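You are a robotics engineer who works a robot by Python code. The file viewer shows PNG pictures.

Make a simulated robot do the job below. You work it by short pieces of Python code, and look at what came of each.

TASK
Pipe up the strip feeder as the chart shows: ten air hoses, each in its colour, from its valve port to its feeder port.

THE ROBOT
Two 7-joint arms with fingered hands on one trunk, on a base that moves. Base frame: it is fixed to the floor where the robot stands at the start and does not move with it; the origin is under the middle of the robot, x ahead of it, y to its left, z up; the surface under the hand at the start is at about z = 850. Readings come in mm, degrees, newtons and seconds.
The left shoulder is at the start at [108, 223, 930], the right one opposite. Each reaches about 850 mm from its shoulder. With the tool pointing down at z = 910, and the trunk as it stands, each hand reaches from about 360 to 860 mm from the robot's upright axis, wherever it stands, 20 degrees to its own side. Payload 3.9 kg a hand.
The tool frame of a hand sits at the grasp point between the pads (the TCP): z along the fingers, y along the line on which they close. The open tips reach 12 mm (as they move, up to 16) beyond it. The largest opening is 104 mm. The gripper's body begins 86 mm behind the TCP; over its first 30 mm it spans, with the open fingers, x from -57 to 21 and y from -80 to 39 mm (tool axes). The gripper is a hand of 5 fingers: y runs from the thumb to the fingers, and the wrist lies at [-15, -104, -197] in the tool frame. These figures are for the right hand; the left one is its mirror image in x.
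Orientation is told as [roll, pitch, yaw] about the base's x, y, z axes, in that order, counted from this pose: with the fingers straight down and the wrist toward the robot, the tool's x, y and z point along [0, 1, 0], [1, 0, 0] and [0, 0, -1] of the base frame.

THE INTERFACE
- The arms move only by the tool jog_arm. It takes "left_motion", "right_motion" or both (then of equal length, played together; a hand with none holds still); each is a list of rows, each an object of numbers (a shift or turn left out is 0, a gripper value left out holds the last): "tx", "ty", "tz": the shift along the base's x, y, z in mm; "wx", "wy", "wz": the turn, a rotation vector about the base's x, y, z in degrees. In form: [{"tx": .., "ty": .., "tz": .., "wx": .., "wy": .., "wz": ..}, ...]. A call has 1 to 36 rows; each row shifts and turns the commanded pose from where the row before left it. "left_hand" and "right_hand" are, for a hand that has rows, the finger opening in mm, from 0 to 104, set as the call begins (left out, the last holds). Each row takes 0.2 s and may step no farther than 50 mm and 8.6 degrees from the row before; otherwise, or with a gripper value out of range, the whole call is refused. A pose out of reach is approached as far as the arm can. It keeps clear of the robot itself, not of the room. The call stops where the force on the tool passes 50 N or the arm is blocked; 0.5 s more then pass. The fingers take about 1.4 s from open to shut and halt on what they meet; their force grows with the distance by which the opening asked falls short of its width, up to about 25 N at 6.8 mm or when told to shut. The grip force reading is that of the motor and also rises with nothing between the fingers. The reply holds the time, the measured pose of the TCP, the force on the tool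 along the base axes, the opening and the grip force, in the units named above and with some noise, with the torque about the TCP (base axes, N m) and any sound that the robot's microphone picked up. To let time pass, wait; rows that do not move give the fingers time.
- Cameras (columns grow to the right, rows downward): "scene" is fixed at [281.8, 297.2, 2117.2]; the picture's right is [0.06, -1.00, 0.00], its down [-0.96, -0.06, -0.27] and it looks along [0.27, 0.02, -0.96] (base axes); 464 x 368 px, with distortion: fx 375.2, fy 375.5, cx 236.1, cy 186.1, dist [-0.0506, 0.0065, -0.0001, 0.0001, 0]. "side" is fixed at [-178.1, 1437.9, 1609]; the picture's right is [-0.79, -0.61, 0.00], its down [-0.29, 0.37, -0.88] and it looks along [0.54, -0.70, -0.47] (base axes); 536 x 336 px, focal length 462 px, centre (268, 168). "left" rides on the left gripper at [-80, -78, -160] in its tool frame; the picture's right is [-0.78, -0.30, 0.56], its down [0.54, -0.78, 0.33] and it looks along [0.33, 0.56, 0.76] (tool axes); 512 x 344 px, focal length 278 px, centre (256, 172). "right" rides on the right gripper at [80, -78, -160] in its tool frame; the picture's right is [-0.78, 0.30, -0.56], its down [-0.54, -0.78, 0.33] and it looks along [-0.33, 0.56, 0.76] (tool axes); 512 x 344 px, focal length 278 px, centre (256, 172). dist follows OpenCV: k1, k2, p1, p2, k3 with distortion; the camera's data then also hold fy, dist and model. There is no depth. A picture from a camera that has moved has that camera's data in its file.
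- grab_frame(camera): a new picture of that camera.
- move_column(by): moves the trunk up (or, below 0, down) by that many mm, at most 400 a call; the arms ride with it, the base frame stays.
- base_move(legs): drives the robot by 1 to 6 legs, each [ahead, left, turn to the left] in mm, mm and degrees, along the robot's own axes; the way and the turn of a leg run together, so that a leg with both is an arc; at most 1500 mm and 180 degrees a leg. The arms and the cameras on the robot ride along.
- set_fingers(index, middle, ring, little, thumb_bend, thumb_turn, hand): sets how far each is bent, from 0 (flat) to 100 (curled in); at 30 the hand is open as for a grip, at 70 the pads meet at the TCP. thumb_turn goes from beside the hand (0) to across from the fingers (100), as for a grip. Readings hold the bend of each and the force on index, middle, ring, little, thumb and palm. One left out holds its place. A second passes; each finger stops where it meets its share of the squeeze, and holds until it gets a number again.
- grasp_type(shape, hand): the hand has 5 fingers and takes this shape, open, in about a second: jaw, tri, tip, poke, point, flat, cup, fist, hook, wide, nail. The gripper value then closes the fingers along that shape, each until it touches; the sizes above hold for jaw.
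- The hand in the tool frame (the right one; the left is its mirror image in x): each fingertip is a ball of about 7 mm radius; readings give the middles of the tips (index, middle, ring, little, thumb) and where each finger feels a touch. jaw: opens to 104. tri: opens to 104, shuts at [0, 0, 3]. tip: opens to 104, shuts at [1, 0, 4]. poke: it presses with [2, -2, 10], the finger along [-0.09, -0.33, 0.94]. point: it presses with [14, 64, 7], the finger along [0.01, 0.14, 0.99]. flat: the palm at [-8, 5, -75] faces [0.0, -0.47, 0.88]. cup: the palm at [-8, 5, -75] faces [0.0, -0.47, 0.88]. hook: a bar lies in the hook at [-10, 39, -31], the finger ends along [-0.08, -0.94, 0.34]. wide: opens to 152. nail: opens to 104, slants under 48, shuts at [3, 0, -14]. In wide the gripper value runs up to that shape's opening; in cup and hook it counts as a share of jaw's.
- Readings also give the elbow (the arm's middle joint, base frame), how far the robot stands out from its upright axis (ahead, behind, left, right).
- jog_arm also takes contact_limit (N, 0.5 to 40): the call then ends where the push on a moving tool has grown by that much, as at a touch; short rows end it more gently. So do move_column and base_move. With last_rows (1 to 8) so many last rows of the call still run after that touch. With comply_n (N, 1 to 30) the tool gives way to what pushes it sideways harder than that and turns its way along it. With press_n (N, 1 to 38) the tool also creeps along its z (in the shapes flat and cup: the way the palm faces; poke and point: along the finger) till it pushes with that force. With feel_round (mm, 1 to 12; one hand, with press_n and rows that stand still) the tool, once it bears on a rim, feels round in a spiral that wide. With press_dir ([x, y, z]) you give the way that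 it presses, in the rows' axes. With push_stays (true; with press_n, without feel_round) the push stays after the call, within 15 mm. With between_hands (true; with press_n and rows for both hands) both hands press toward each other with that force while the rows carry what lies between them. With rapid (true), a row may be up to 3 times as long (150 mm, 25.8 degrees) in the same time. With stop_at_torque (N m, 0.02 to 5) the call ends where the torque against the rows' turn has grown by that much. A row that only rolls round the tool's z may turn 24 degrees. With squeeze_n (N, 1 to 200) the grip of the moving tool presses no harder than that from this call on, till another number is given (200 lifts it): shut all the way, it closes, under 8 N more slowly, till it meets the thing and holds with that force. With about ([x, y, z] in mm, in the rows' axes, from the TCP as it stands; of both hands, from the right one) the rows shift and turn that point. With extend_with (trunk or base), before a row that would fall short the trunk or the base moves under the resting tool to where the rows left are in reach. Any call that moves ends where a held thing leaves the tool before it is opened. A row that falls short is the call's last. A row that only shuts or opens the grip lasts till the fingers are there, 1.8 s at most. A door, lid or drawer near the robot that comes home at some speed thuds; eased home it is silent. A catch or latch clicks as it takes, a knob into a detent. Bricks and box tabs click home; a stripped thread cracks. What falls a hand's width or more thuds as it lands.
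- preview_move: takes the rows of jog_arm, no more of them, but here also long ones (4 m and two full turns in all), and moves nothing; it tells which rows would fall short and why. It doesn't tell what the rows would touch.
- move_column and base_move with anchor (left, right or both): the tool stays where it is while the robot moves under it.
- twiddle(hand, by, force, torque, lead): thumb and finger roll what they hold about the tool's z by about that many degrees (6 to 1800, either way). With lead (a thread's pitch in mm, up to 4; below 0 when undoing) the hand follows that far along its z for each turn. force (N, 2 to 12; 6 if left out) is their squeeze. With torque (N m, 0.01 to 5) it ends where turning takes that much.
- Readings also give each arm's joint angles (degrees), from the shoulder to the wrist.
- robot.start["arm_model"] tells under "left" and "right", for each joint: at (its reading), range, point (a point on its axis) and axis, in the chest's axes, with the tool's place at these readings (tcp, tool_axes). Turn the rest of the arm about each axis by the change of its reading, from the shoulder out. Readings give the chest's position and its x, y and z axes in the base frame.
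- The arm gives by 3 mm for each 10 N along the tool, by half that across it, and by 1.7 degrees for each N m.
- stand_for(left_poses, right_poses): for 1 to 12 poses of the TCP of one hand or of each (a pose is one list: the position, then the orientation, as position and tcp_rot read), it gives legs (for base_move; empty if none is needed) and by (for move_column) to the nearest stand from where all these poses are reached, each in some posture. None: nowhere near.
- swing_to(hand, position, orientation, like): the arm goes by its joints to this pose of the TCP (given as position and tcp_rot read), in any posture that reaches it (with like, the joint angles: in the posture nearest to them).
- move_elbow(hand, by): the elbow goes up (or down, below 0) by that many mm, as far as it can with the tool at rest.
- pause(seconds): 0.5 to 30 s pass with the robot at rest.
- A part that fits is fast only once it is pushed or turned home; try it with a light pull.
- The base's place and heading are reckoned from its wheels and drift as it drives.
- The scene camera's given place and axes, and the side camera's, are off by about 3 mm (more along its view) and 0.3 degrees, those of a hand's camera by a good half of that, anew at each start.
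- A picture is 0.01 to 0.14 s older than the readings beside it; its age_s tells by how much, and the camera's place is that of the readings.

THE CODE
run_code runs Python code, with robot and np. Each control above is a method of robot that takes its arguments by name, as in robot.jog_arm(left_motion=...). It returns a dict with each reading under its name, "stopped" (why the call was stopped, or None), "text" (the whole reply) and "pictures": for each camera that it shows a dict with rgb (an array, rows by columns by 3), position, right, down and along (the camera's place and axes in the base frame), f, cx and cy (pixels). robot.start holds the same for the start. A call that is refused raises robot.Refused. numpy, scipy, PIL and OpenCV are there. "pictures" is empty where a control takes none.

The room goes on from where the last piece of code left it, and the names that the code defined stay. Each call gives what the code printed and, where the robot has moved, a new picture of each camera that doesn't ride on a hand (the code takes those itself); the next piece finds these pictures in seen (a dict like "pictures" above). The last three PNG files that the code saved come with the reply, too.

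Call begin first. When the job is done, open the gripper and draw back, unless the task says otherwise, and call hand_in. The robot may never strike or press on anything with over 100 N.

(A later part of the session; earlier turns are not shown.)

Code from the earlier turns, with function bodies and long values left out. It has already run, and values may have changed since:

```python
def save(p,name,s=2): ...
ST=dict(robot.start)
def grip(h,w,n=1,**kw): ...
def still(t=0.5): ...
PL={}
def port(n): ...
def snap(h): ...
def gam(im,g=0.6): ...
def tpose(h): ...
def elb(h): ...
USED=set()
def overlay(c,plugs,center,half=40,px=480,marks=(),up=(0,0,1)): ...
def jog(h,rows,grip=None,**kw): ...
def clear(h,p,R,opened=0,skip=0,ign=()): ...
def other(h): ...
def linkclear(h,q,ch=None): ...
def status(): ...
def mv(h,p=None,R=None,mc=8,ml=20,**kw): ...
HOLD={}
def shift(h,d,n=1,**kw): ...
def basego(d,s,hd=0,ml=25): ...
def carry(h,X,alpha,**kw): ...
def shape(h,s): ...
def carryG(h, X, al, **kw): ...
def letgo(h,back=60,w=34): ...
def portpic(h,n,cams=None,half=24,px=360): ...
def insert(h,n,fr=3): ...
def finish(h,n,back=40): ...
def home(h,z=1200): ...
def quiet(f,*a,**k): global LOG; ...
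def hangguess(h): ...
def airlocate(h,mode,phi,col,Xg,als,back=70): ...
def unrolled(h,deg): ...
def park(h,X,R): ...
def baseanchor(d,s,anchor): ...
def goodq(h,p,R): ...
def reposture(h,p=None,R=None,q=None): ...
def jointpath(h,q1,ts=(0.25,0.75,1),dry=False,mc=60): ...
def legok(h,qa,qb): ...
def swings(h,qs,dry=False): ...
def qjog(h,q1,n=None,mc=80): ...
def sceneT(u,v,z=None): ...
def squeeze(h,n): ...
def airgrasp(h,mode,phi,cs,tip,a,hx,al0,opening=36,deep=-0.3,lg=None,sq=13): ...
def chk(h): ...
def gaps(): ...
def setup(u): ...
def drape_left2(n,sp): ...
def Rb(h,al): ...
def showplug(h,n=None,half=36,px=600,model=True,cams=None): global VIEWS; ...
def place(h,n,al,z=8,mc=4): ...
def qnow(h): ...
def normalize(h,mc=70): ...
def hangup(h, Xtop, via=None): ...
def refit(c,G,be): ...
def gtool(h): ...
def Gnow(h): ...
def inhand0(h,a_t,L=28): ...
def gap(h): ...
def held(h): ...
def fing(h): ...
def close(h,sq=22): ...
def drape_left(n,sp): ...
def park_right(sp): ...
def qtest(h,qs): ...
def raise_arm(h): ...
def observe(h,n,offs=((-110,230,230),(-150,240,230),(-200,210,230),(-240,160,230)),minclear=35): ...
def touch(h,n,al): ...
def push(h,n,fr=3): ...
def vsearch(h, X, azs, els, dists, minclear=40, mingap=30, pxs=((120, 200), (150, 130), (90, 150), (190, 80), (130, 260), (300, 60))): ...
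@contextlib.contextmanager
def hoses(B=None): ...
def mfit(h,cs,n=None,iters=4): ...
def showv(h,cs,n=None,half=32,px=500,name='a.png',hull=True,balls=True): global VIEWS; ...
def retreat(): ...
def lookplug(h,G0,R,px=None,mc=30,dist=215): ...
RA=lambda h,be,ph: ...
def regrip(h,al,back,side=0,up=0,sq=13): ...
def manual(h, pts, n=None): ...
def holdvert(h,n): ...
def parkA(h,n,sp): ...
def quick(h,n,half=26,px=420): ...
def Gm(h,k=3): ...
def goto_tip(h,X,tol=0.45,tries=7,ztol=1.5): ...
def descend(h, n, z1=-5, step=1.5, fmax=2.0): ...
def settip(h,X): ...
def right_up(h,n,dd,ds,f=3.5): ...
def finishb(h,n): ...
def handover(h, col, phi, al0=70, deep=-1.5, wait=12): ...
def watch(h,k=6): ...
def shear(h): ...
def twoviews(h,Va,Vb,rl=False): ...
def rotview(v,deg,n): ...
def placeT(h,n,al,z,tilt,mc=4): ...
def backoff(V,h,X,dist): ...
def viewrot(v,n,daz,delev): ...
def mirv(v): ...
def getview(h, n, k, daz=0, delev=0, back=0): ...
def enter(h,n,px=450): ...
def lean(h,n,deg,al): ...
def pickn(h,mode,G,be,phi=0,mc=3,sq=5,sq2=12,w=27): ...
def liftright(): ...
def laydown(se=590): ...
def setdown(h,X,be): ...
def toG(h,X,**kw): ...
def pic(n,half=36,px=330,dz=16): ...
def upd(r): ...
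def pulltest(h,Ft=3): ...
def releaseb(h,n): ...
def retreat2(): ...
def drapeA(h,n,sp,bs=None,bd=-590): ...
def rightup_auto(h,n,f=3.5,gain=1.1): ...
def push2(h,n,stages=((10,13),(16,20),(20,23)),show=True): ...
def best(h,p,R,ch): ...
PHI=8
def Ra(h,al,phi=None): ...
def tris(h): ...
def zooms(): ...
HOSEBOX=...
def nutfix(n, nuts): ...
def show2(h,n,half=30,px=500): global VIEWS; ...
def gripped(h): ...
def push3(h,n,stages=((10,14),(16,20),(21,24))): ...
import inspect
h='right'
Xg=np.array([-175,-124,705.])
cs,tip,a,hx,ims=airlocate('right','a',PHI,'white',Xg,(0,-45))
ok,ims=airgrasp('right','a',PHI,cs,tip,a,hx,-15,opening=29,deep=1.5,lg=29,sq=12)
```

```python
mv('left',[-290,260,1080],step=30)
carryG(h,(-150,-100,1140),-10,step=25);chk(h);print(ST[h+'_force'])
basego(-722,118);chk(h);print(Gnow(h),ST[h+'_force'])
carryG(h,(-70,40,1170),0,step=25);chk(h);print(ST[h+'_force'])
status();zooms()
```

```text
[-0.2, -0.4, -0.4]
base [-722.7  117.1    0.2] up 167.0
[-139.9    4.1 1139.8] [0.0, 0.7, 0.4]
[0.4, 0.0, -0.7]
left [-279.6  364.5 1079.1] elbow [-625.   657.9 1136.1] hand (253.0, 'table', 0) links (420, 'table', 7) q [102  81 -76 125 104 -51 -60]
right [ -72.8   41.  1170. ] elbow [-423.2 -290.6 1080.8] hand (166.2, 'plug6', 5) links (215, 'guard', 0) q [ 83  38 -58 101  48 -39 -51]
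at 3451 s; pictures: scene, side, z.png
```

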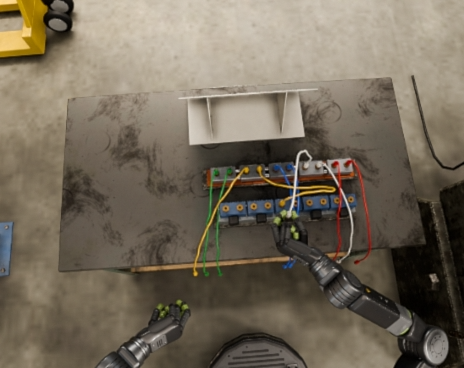

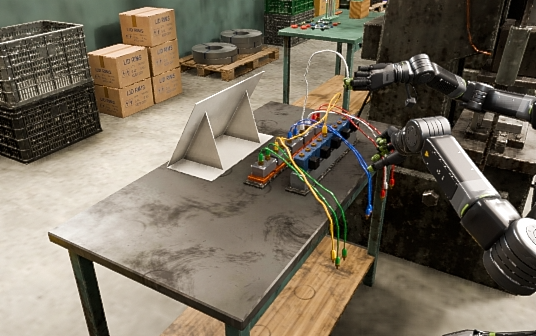

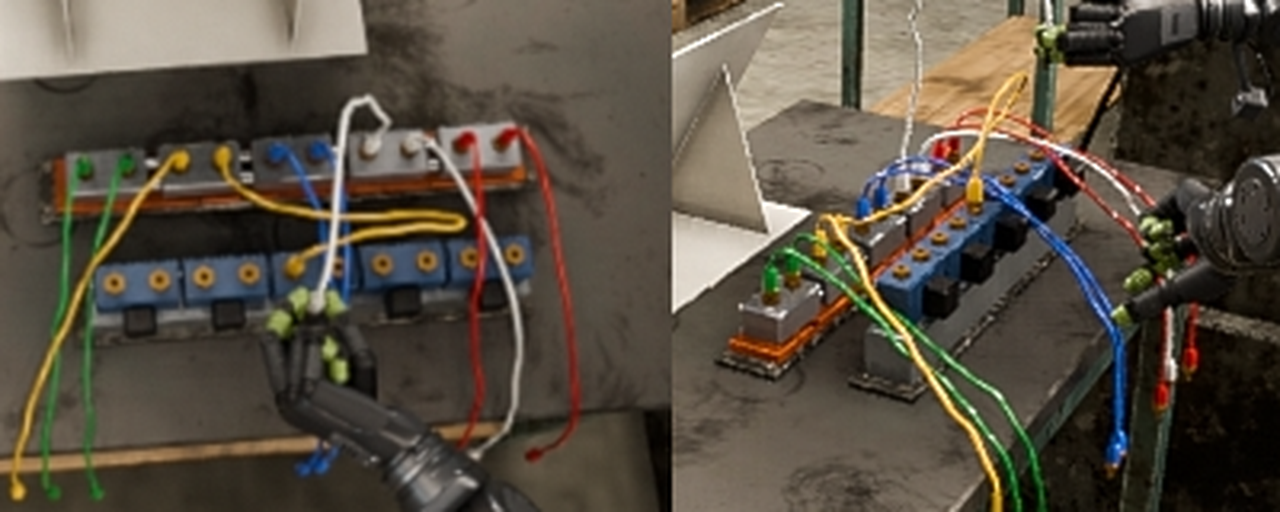

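```python
n='10'
for X in [(20,130,1150),(45,198,1090),(0,198,1045)]:
    carryG(h,X,0,step=20);chk(h);print(X,ST[h+'_force'])
carry(h,PL[n]+[0,0,15],0,step=12);chk(h)
HOSEBOX['h1']=([-60,-310,851],[150,330,985]);HOSEBOX['h2']=([-130,-320,650],[-60,380,940]);HOSEBOX['h3']=([-200,-320,650],[-130,380,890])
HOSEBOX['loop']=([-15,-190,951],[150,205,1220])
shape('left','tip');grip('left',60)
with hoses(): Vv=vsearch('left',PL[n]+[0,0,10],(52,44,60),(7,10,4),(250,280,310),minclear=28,pxs=((120,200),(150,130),(90,150),(190,80),(130,260),(300,60),(60,220)))
with hoses(): mv('left',*Vv,step=25)
show2(h,n);zooms()
```

```text
(20, 130, 1150) [0.8, 0.3, -0.5]
(45, 198, 1090) [-0.2, -0.8, -0.6]
(0, 198, 1045) [-1.1, -0.1, -0.9]
view left 250 52 7 (190, 80) 90 tcp [  25.6  316.1 1028. ] (28.3, 'h1', 5) 51 (128, 'h2', 7) [  79.   38.  -63.   60.  128.  -33. -113.]
  tip [ 0.6 -0.1 15.2] G [ 0.3 -0.2 44.7] F [-0.2, -0.3, 0.0] ([[10.2, 8.8, 3.8], [-7.4, 9.1, 4.4], [-0.1, -13.6, 2.7]], [5.6, 5.8, 11.7])
at 3464 s; pictures: scene, side, a.png, z.png
```

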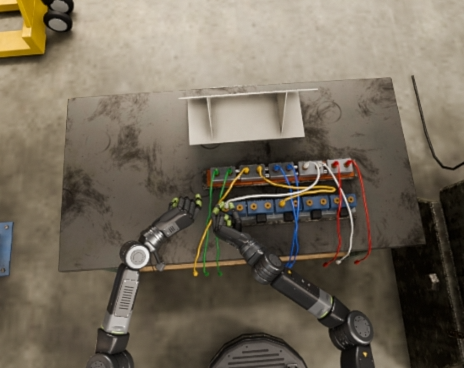

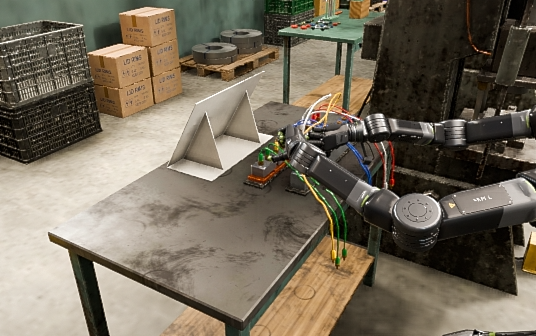

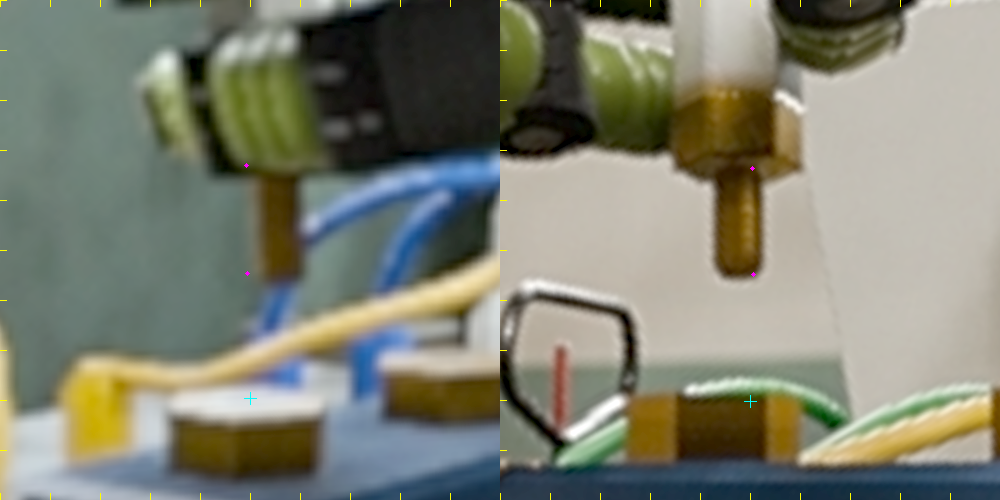

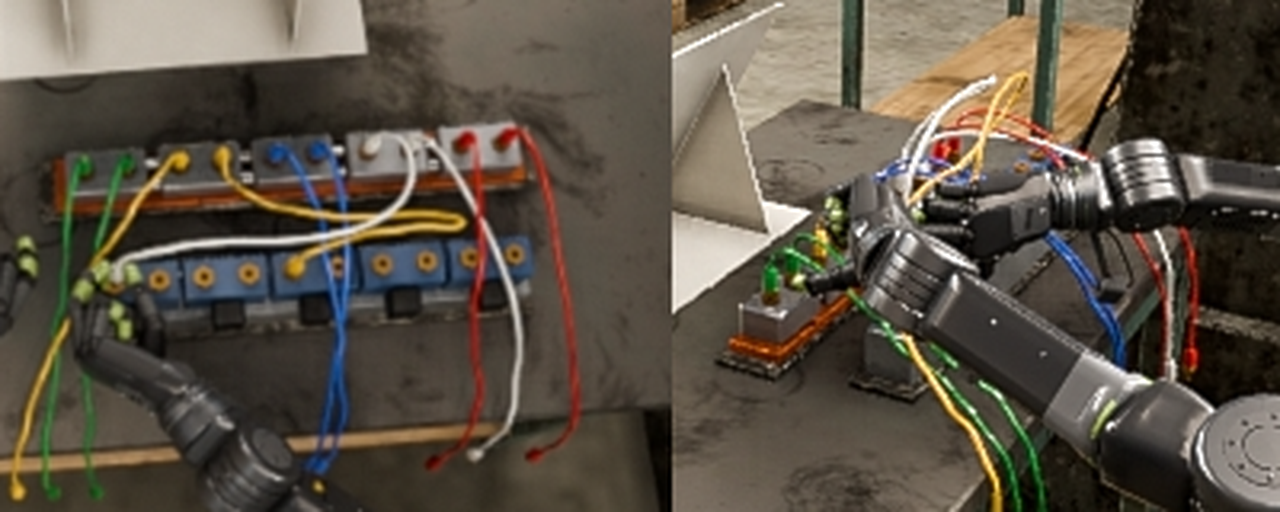

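```python
nutfix(n,[(247,405),(714,394)]);manual(h,[(0,281,281),(None,277,180),(0,739,276),(13,738,168),(None,737,90)],n)
place(h,n,0,z=5,mc=2);show2(h,n)
```

```text
tip [-1.9 -4.1 14.2] tilt d -1.9 s -1.7 | phi 6.3 L 30.7 off [ 0.1 -3.  -1.2] res [-0.1, 1.8, -0.3, 0.3, -1.5, -0.0, -0.7, -0.1]
  centred [-0.4 -0.4  3.6] 0
  tip [1.  0.1 5.1] G [ 2.1  3.  35.7] F [-0.1, -0.1, 0.1] ([[10.2, 8.8, 3.8], [-7.4, 9.1, 4.4], [-0.1, -13.6, 2.7]], [5.5, 5.8, 11.6])
at 3466 s; pictures: scene, side, a.png
```

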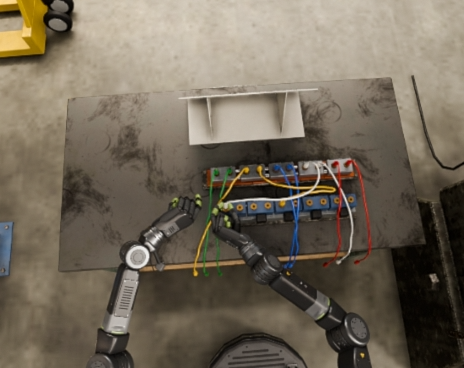

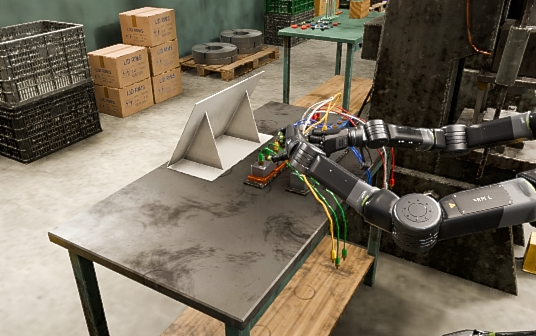

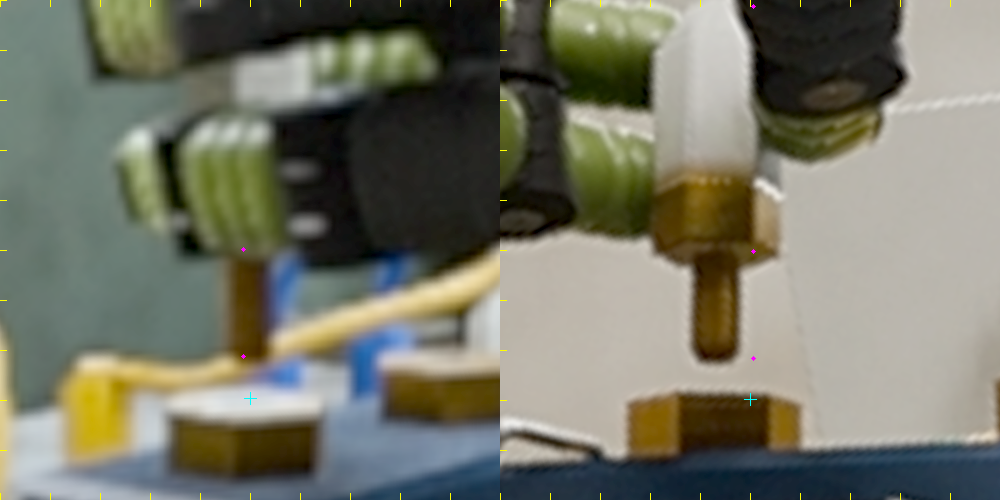

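```python
settip(h,PL[n]+[0,0,4.5])
r=shift(h,[0,0,-11],11,contact_limit=2.5);print(r['stopped']);show2(h,n)
```

```text
stopped in row 11 (right hand): the force on the tool changed by as much as was asked; the commanded pose now lies on the row's line, as far along as the tool got
  tip [-1.5  0.1 -4.7] G [ 0.4  3.5 27.2] F [-0.5, 0.6, 1.3] ([[9.0, 10.1, 4.1], [-8.8, 9.7, 2.9], [-0.1, -13.6, 2.7]], [4.1, 5.7, 9.0])
at 3469 s; pictures: scene, side, a.png
```

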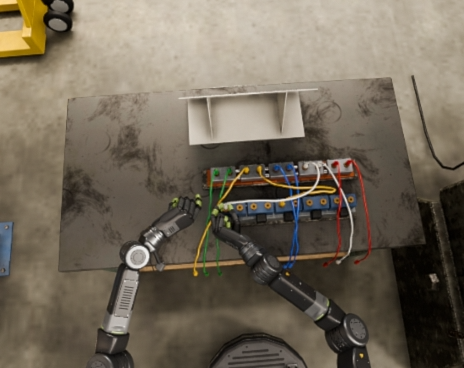

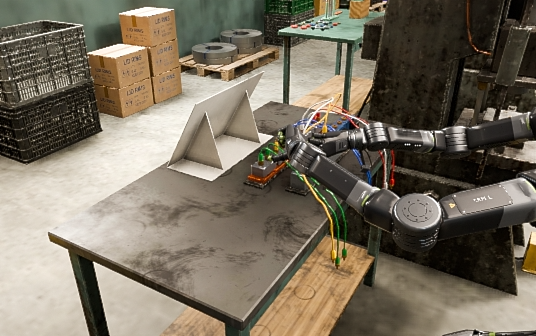

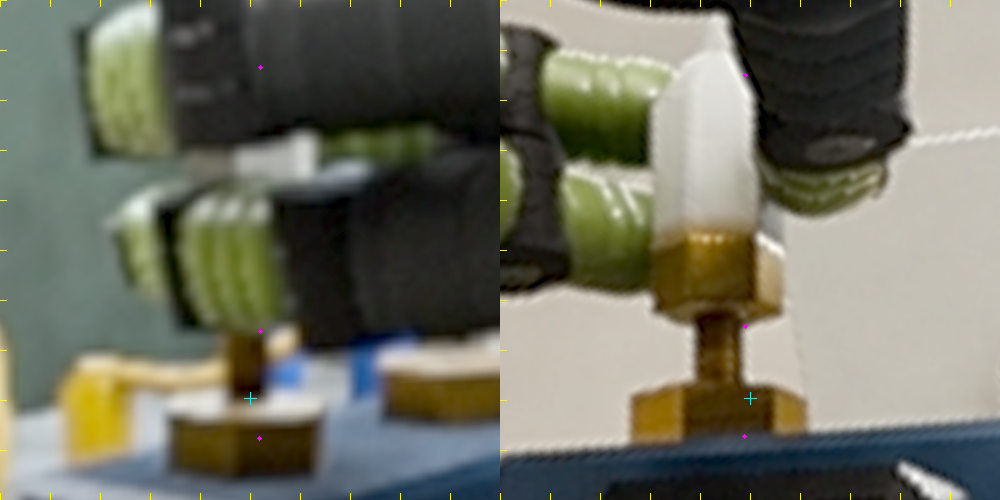

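```python
settip(h,PL[n]+[0,0,-4.3]);print(push3(h,n))
```

```text
press 10 [ 1.5  0.1 -9. ] [0.1, 0.0, 7.4] ([[7.7, 9.0, 3.9], [-9.3, 8.7, 3.8], [-0.6, -13.8, 2.8]], [6.6, 8.3, 13.5])
  press 16 [  0.6   1.6 -13.3] [1.9, 1.6, 15.0] ([[9.1, 8.5, 4.1], [-10.5, 8.5, 4.2], [-1.7, -13.8, 2.7]], [10.0, 11.3, 20.2])
   ['heard: snap']
  tip [ -0.2  -0.6 -16.1] G [ 0.3  2.1 15.5] F [1.3, 0.8, 10.9] ([[9.5, 7.6, 4.6], [-9.4, 9.2, 4.4], [-0.3, -13.5, 2.5]], [13.0, 11.0, 23.0])
True
at 3475 s; pictures: scene, side, a.png
```

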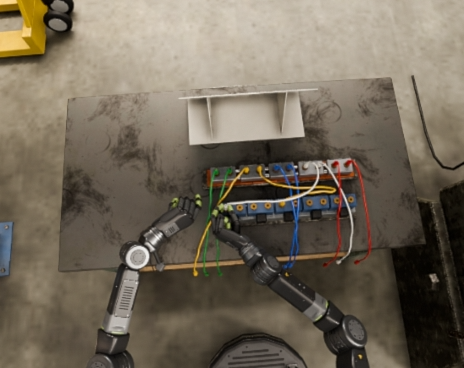

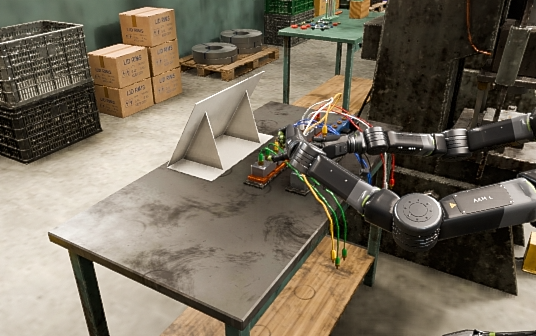

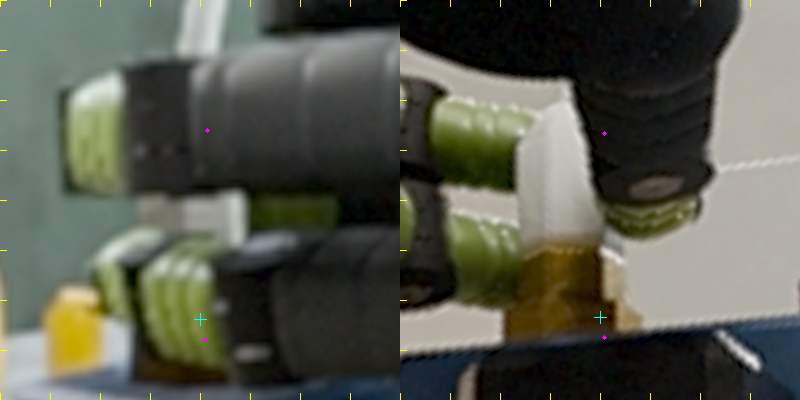

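```python
def finish(h,n,w=28):
    ok=pulltest(h,4);jog(h,[dict(tz=-1.5)]);grip(h,w);still();print('  open F',ST[h+'_force'],tris(h)[1])
    USED.add(n);HOLD[h]=None
    r=shift(h,[-30,0,3],5,contact_limit=3);print('  ',r['stopped'],ST[h+'_force'])
    r=shift(h,[-50,0,20],4,contact_limit=3);print('  ',r['stopped'],ST[h+'_force'])
    still();cs=[snap(other(h)),snap(h)]
    save(np.hstack([gam(overlay(c,[],port(n)+[0,0,18],half=45,px=400)['ov'],0.7) for c in cs]),'a.png',1);zooms();return ok
print(finish(h,n))
```

```text
pull F -4.2 dz -0.0
  open F [0.4, 1.7, 0.7] [0.0, 0.0, 0.1]
   None [-0.3, 0.4, 0.3]
   None [0.8, 0.2, 0.0]
True
at 3487 s; pictures: scene, side, a.png, z.png
```

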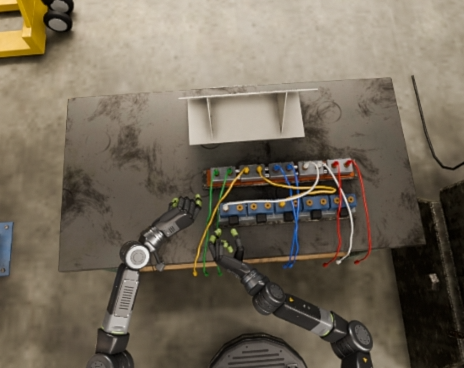

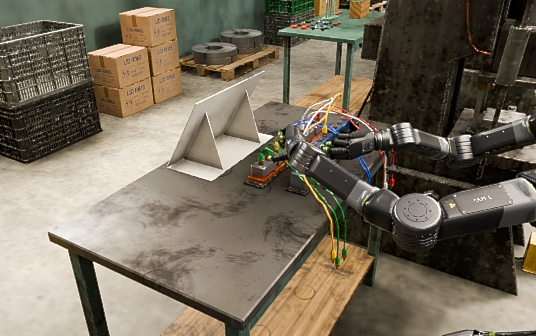

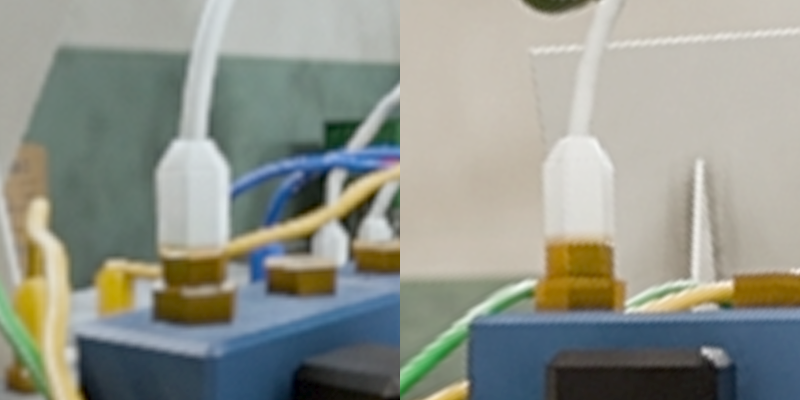

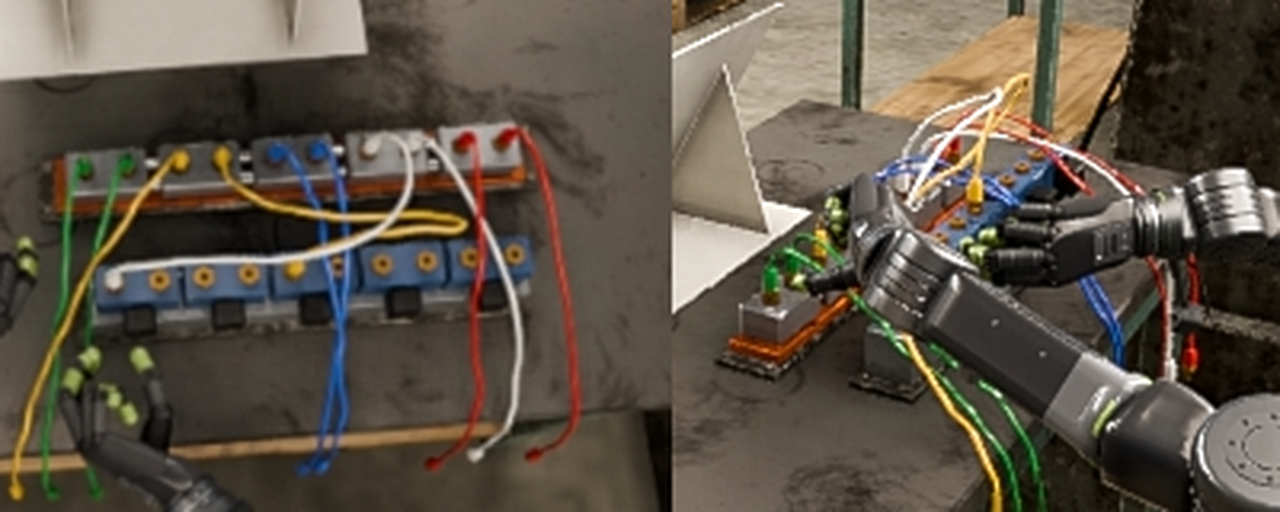

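```python
VL=tpose('left')
mv('left',[-60,360,1060],step=30);mv('left',[-230,400,1100],step=30)
mv('right',[-200,130,1040],step=30);mv('right',[-280,30,1000],Ra('right',-10,30),step=30);mv('right',[-285,0,850],Ra('right',-15,20),step=30)
status()
basego(-735,10)
h='right'
Xg=np.array([-175,-153,696.])
cs,tip,a,hx,ims=airlocate('right','a',PHI,'red',Xg,(-5,-45))
save(np.hstack(ims),'a.png',1)
save(np.hstack([gam(c['rgb'],0.75) for c in cs]),'b.png',1.3);status()
```

```text
left t 3490.1 p [272.9, 509.0, 1097.1] rpy [59.5, -20.6, -82.8] F [0.4, -0.4, 0.2] w 58.7 gf 0.0 q [71.3, 88.5, -57.7, 118.5, 135.8, -23.8, -97.3] stop None
   err 4.3 mm 0.3 deg
right t 3492.2 p [335.4, 246.0, 1038.9] rpy [-83.9, -1.3, 97.1] F [-0.4, 0.4, -0.1] w 28.9 gf 0.0 q [48.5, 24.2, -51.0, 126.1, 6.4, -54.2, -42.6] stop None
   err 4.1 mm 0.0 deg
left [-231.9  399.3 1098.7] elbow [-664.4  665.9 1123.7] hand (247.3, 'table', 5) links (372, 'table', 7) q [ 71  88 -58 118 136 -24 -98]
right [-283.3    1.7  852.2] elbow [-637.7 -310.   870. ] hand (122.8, 'table', 0) links (218, 'guard', 0) q [ 13  41 -46 134 -17 -48 -25]
base [-738.4    9.2    0.5] up 168.0
  air G [-177.4 -151.2  693.2] axis [-0.1, 0.04, -0.99] tri [1.0, 1.0] hex 58 (2.8)
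left [-244.9  291.3 1097.5] elbow [-678.   560.8 1123.9] hand (241.8, 'sol', 0) links (379, 'table', 7) q [ 71  88 -58 118 136 -24 -97]
right [-226.7  -99.6  724.1] elbow [-665.7 -233.4  797.5] hand (71.1, 'apron', 0) links (270, 'table', 7) q [  7   5 -40  89 -78 -48   2]
at 3504 s; pictures: scene, side, a.png, b.png
```

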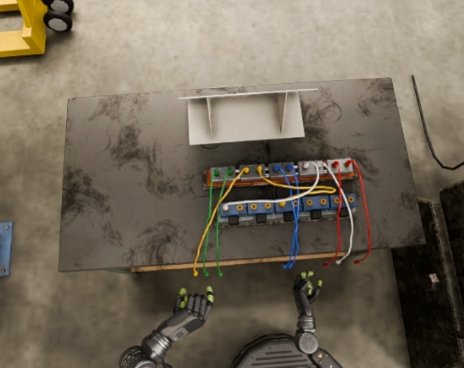

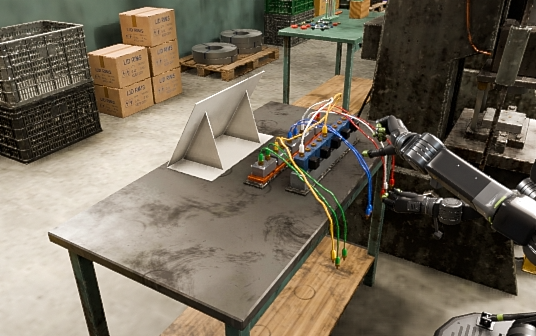

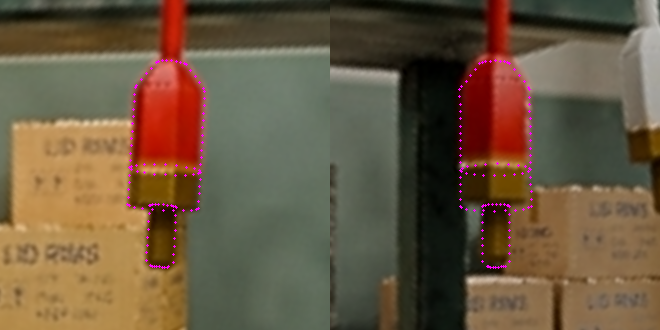

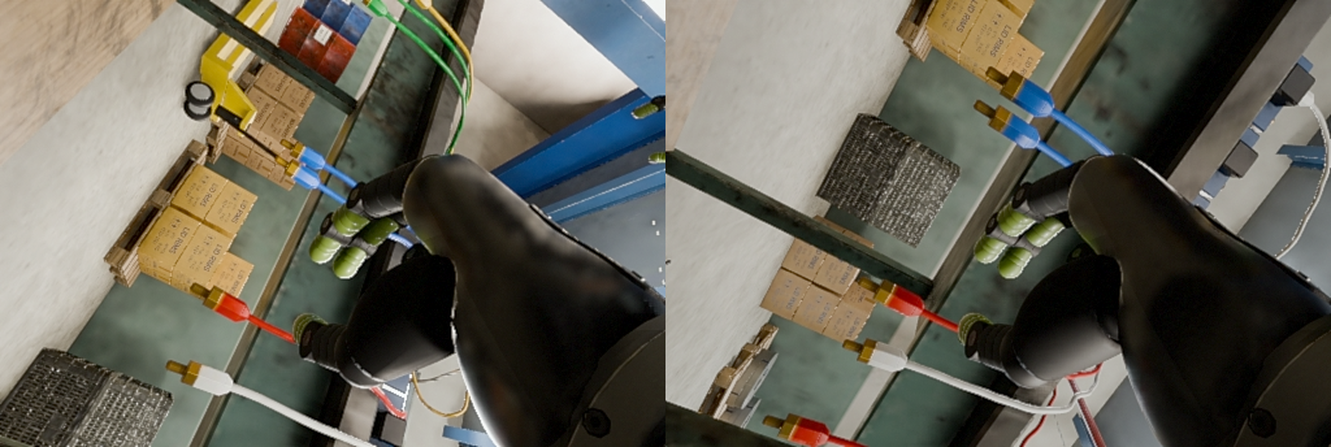

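```python
ok,ims=airgrasp('right','a',PHI,cs,tip,a,hx,-25,opening=34,deep=2,lg=29,sq=12)
save(np.hstack(ims),'a.png',1);print(ok,Gnow(h))
if ok:
    for X,al in [((-210,-150,770),-32),((-230,-160,900),-35),((-220,-220,970),-40),((-190,-340,950),-45),((-180,-380,860),-48)]:
        carryG(h,X,al,step=25);chk(h);print(X,ST[h+'_force'],linkclear(h,ST[h+'_joint angles']),elb(h))
zooms()
```

```text
al -32 correction [-0.1  0.4  0.9]
  gap 23.7 gf 11.9 ff [6.1, 5.5, 0.0, 0.1, 11.5, 0.0] tips [9.0, 9.4, 4.0] [-7.4, 10.3, 4.2] [0.3, -13.8, 3.0] G [-177.2 -151.5  692.7] F [0.4, 0.8, -0.1]
True [-177.2 -151.5  692.7]
(-210, -150, 770) [1.0, 0.1, -0.1] (206, 'guard', 0) [-657.9 -335.   822.2]
right t 3516.8 p [341.3, -38.1, 900.0] rpy [-82.2, 0.0, 62.0] F [0.0, 0.4, -0.4] w 7.6 gf 11.8 q [15.9, 27.1, -40.6, 126.6, -35.4, -58.8, -28.0] stop None
   err 4.2 mm 0.3 deg
(-230, -160, 900) [0.0, 0.4, -0.4] (176, 'guard', 0) [-626.1 -353.2  834. ]
(-220, -220, 970) [-0.1, -1.3, -0.4] (134, 'guard', 0) [-595.1 -385.8  861.4]
(-190, -340, 950) [0.4, 0.0, -0.7] (97, 'guard', 0) [-632.5 -447.5  902.6]
(-180, -380, 860) [0.4, -0.3, -0.3] (135, 'guard', 0) [-663.1 -421.6  870.9]
at 3522 s; pictures: scene, side, a.png, z.png
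```

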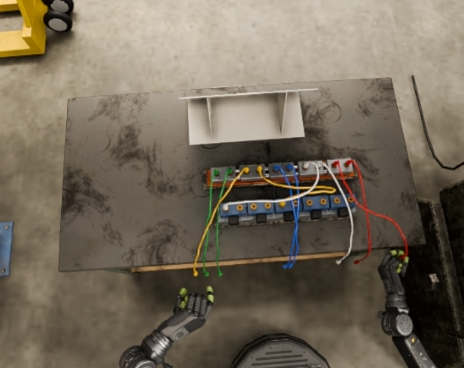

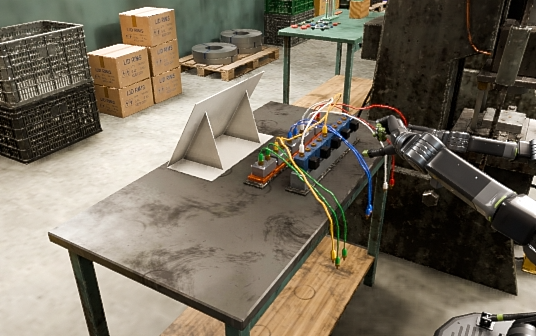

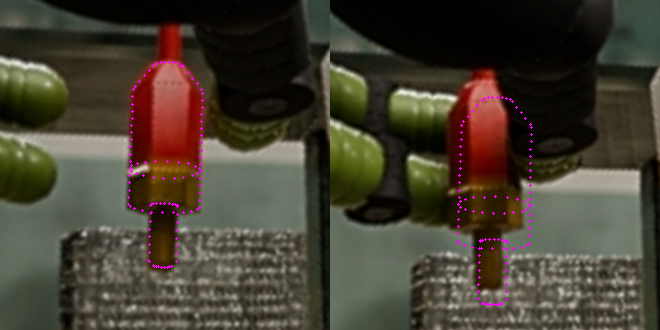

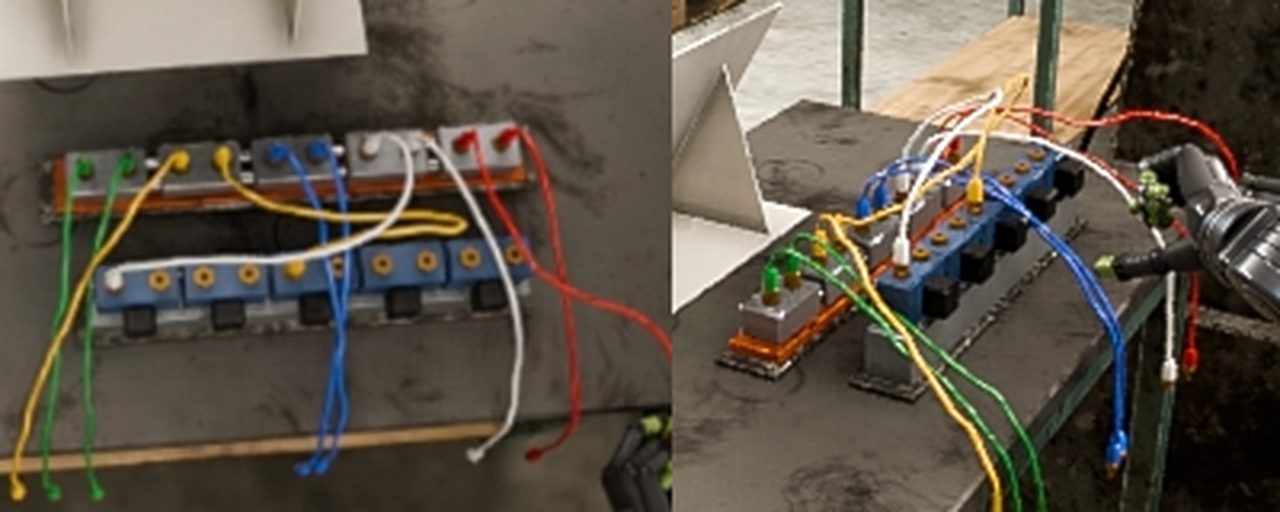

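```python
for X,al in [((-176,-400,820),-48),((-174,-405,785),-48),((-174,-400,765),-48)]:
    carryG(h,X,al,step=12);chk(h);still();print(X,ST[h+'_force'],linkclear(h,ST[h+'_joint angles']),clear(h,*tpose(h)))
    if np.linalg.norm(ST[h+'_force'])>2.5: break
def zoomR():
    sc=robot.grab_frame(camera='scene')['pictures']['scene']['rgb'];sd=robot.grab_frame(camera='side')['pictures']['side']['rgb']
    save(np.hstack([sc[130:290,250:440],sd[60:220,270:440]]),'z.png',3.8)
zoomR()
```

```text
(-176, -400, 820) [-0.5, 0.2, -0.5] (144, 'guard', 2) (8.7, 'table', 0)
(-174, -405, 785) [-0.3, -0.2, -0.5] (160, 'guard', 3) (16.2, 'table', 1)
(-174, -400, 765) [-0.5, 0.6, 0.1] (176, 'guard', 3) (15.3, 'apron', 0)
at 3527 s; pictures: scene, side, z.png
```

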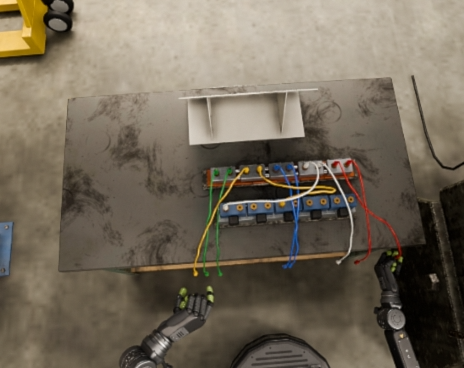

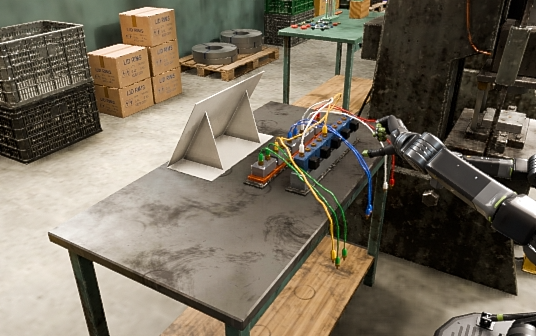

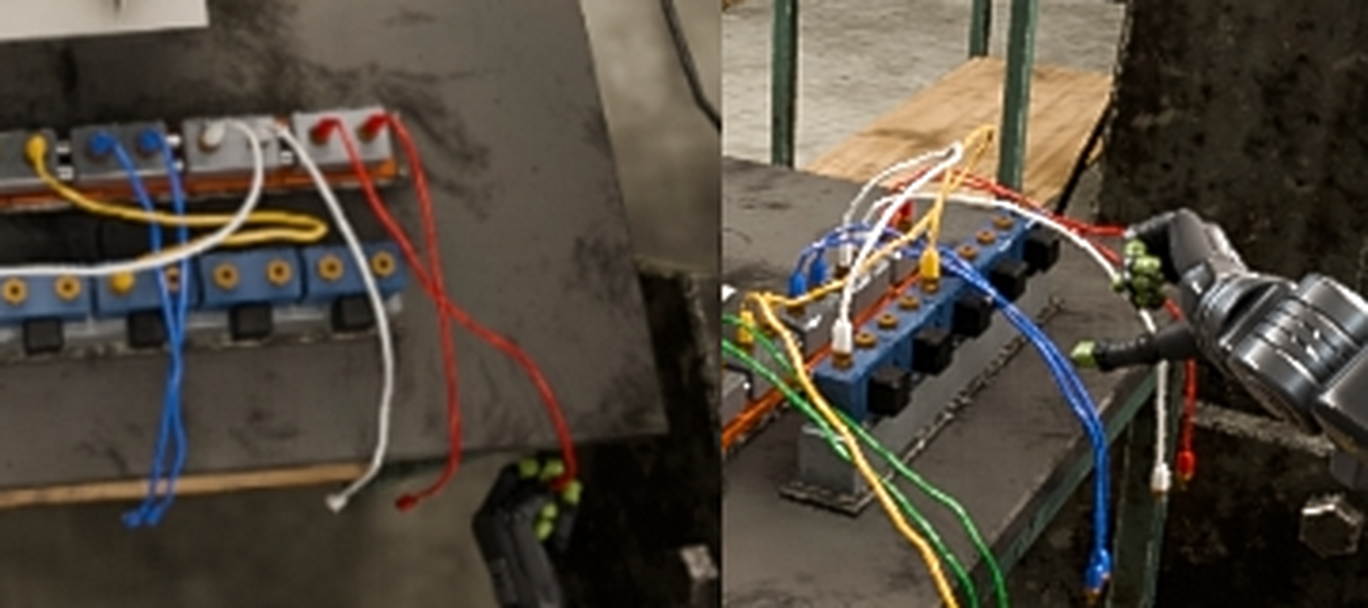

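```python
for X,al in [((-178,-390,745),-48),((-180,-380,728),-48)]:
    carryG(h,X,al,step=10);chk(h);still();print(X,ST[h+'_force'],clear(h,*tpose(h)))
    if np.linalg.norm(ST[h+'_force'])>2.0: break
grip(h,50);HOLD[h]=None;still(1)
c1=snap(h)
r=shift(h,[-12,8,-70],8,contact_limit=3);print(r['stopped']);still(1)
c2=snap(h)
save(np.hstack([gam(c['rgb'],0.7) for c in (c1,c2)]),'a.png',1.3);zoomR();status()
```

```text
(-178, -390, 745) [0.7, 0.4, -0.5] (23.6, 'apron', 0)
(-180, -380, 728) [0.5, -0.2, 0.3] (24.5, 'apron', 0)
None
left [-245.2  292.7 1098.3] elbow [-675.9  558.1 1124.8] hand (242.9, 'sol', 0) links (379, 'table', 7) q [ 71  88 -58 118 136 -24 -98]
right [-192.6 -368.3  656.7] elbow [-680.2 -318.9  814.4] hand (67.3, 'apron', 12) links (219, 'guard', 3) q [   5   19  -12   74 -104  -21   43]
at 3538 s; pictures: scene, side, a.png, z.png
```

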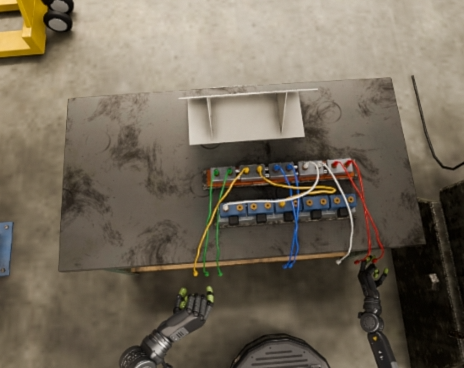

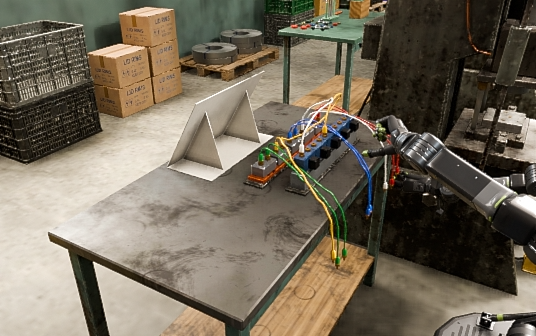

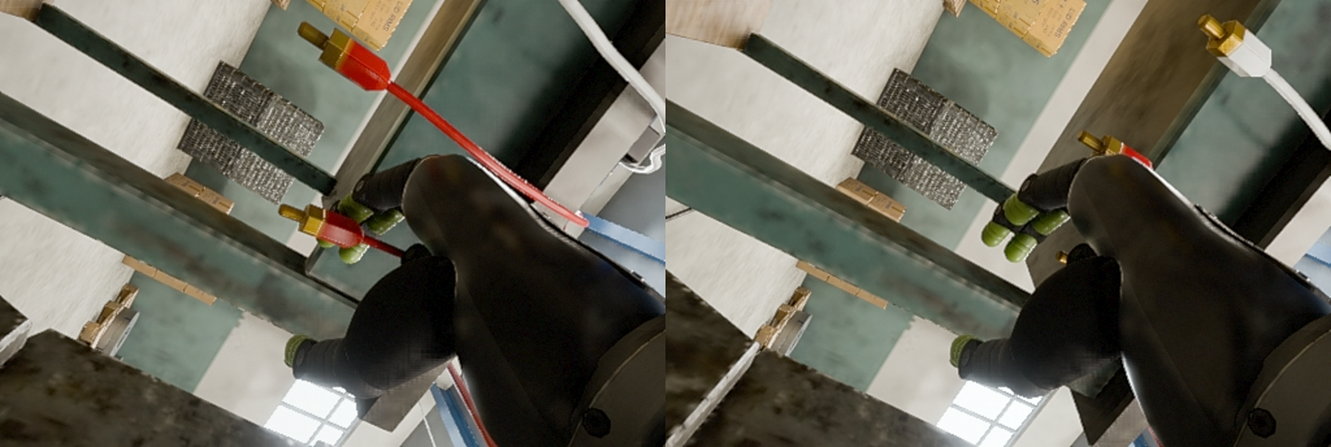

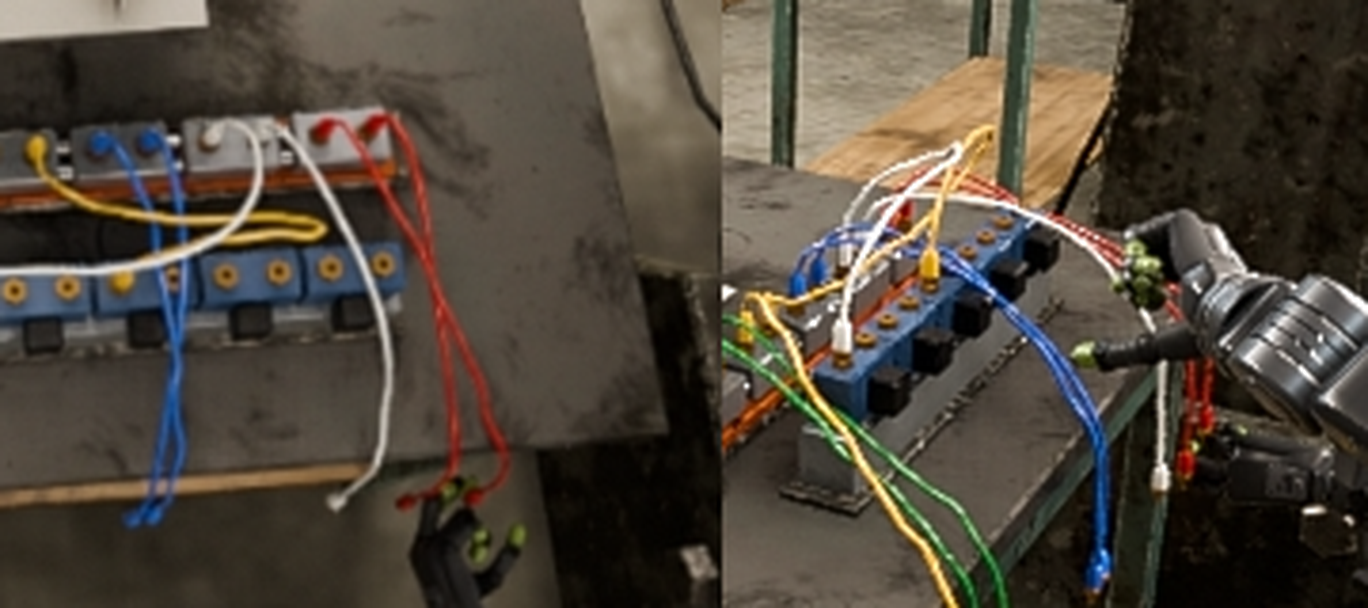

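```python
r=shift(h,[0,0,-18],3,contact_limit=3);r=shift(h,[-75,25,0],8,contact_limit=3);print(r['stopped'])
mv(h,[-275,-220,720],Ra(h,-45),step=25,grip=34)
Xg=np.array([-175,-200,703.])
cs,tip,a,hx,ims=airlocate('right','a',PHI,'white',Xg,(-50,-10))
save(np.hstack(ims),'a.png',1)
zoomR();status()
```

```text
None
  air G [-174.7 -197.8  705.6] axis [-0.02, -0.05, -1.0] tri [0.7, 0.7] hex 28 (3.2)
left [-244.6  291.1 1098.8] elbow [-678.5  559.2 1125.4] hand (242.2, 'sol', 0) links (378, 'table', 7) q [ 71  88 -58 118 136 -24 -98]
right [-247.  -183.6  736. ] elbow [-679.9 -428.5  878.1] hand (97.5, 'apron', 0) links (140, 'guard', 0) q [  6  43 -42 102 -93 -16  43]
at 3550 s; pictures: scene, side, a.png, z.png
```

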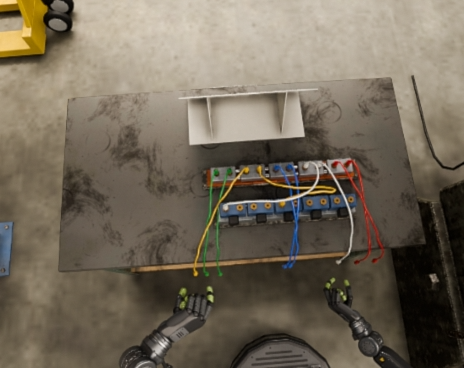

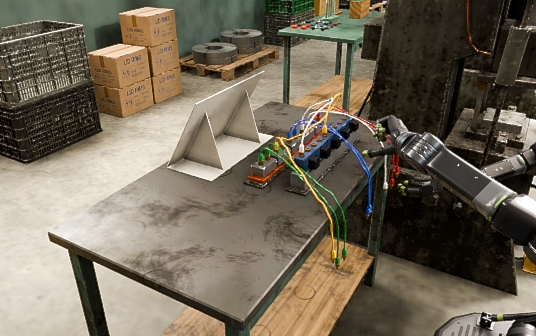

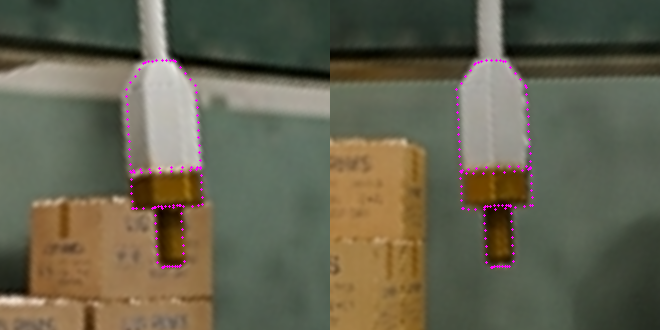

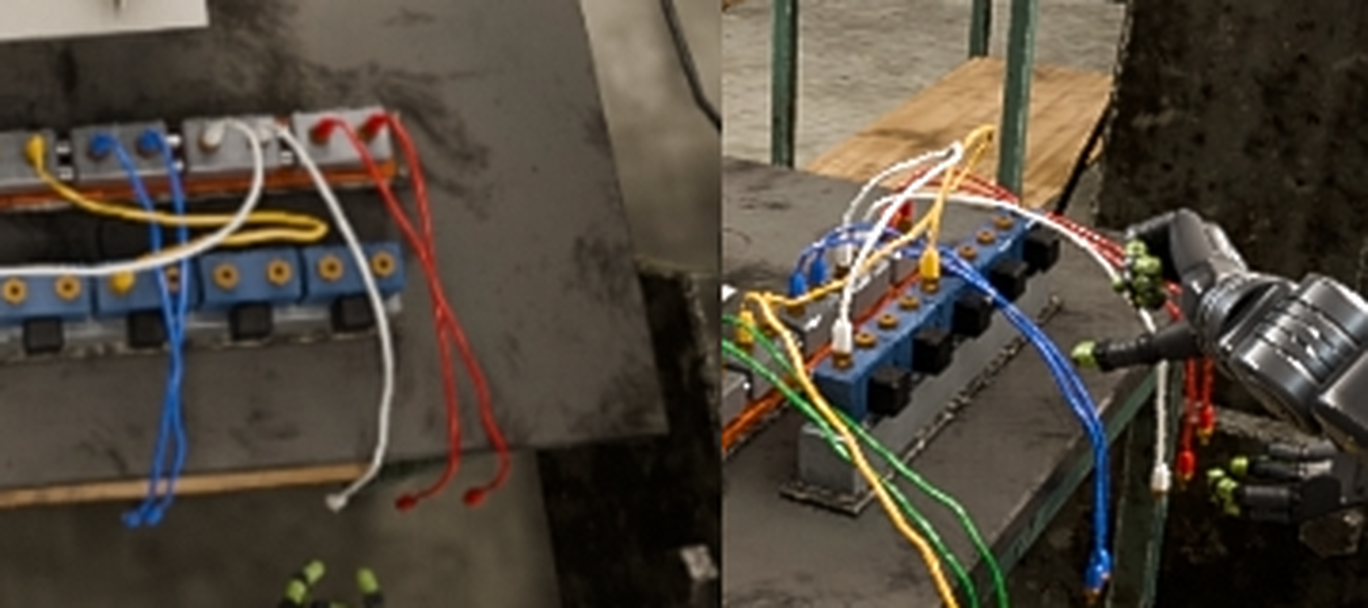

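```python
ok,ims=airgrasp('right','a',PHI,cs,tip,a,hx,-15,opening=34,deep=1.8,lg=29,sq=12)
save(np.hstack(ims),'a.png',1);print(ok,Gnow(h))
if ok:
    for X,al in [((-210,-185,770),-20),((-230,-170,900),-25),((-215,-160,1020),-25),((-140,-130,1150),-20)]:
        carryG(h,X,al,step=25);chk(h);print(X,ST[h+'_force'],linkclear(h,ST[h+'_joint angles']))
    basego(-722,80);chk(h)
    carryG(h,(-40,20,1200),0,step=25);chk(h);print(ST[h+'_force'])
zooms();status()
```

```text
right t 3553.1 p [394.1, -74.0, 704.2] rpy [-80.8, 3.3, 95.4] F [0.3, -0.2, 0.0] w 33.4 gf 0.0 q [29.5, 47.4, -65.5, 85.1, -119.1, -20.1, 82.5] stop None
   err 4.5 mm 0.3 deg
  al -2 correction [-0.1  0.4 -0.1]
  gap 23.5 gf 12.0 ff [5.5, 7.3, 0.0, 0.0, 12.7, 0.1] tips [9.3, 10.3, 4.6] [-8.2, 10.3, 4.0] [1.4, -13.2, 3.3] G [-174.1 -198.   703.4] F [0.0, 0.0, 0.3]
True [-174.1 -198.   703.4]
(-210, -185, 770) [0.7, -0.5, -0.7] (269, 'table', 7)
right hand would fall short: row 3 (row 3: the arm would meet the robot's body; short by 4.0 mm and 0.0 degrees; another posture of the arm reaches the last pose; with extend_with the robot looks for a place from which the rows are in reach)
right fingertips at the last pose, as now bent (base frame): [[352.0, -41.0, 891.0], [354.0, -43.0, 908.0], [286.0, -37.0, 934.0], [282.0, -37.0, 947.0], [345.0, -63.0, 899.0]]
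Traceback (most recent call last):
  File "code64", line 5, in carry
    p,R=inspose(*HOLD[h],X,alpha);return mv(h,p,R,**kw)
                                         ~~^^^^^^^^^^^^
  File "code50", line 25, in mv
    r=got(h,p,R,**kw);lk=linkclear(h,ST[h+'_joint angles'])
  File "code37", line 19, in got
    def got(h,p=None,R=None,**kw): return go(h,None if p is None else W(p),None if R is None else RW(R),**kw)
                                          ~~^^^^^^^^^^^^^^^^^^^^^^^^^^^^^^^^^^^^^^^^^^^^^^^^^^^^^^^^^^^^^^^^^
  File "code28", line 7, in go
    if not t.startswith('every row'): print(t); raise Stop('unreachable')
                                                ^^^^^^^^^^^^^^^^^^^^^^^^^
Stop: unreachable
at 3563 s; pictures: scene, side, a.png
```

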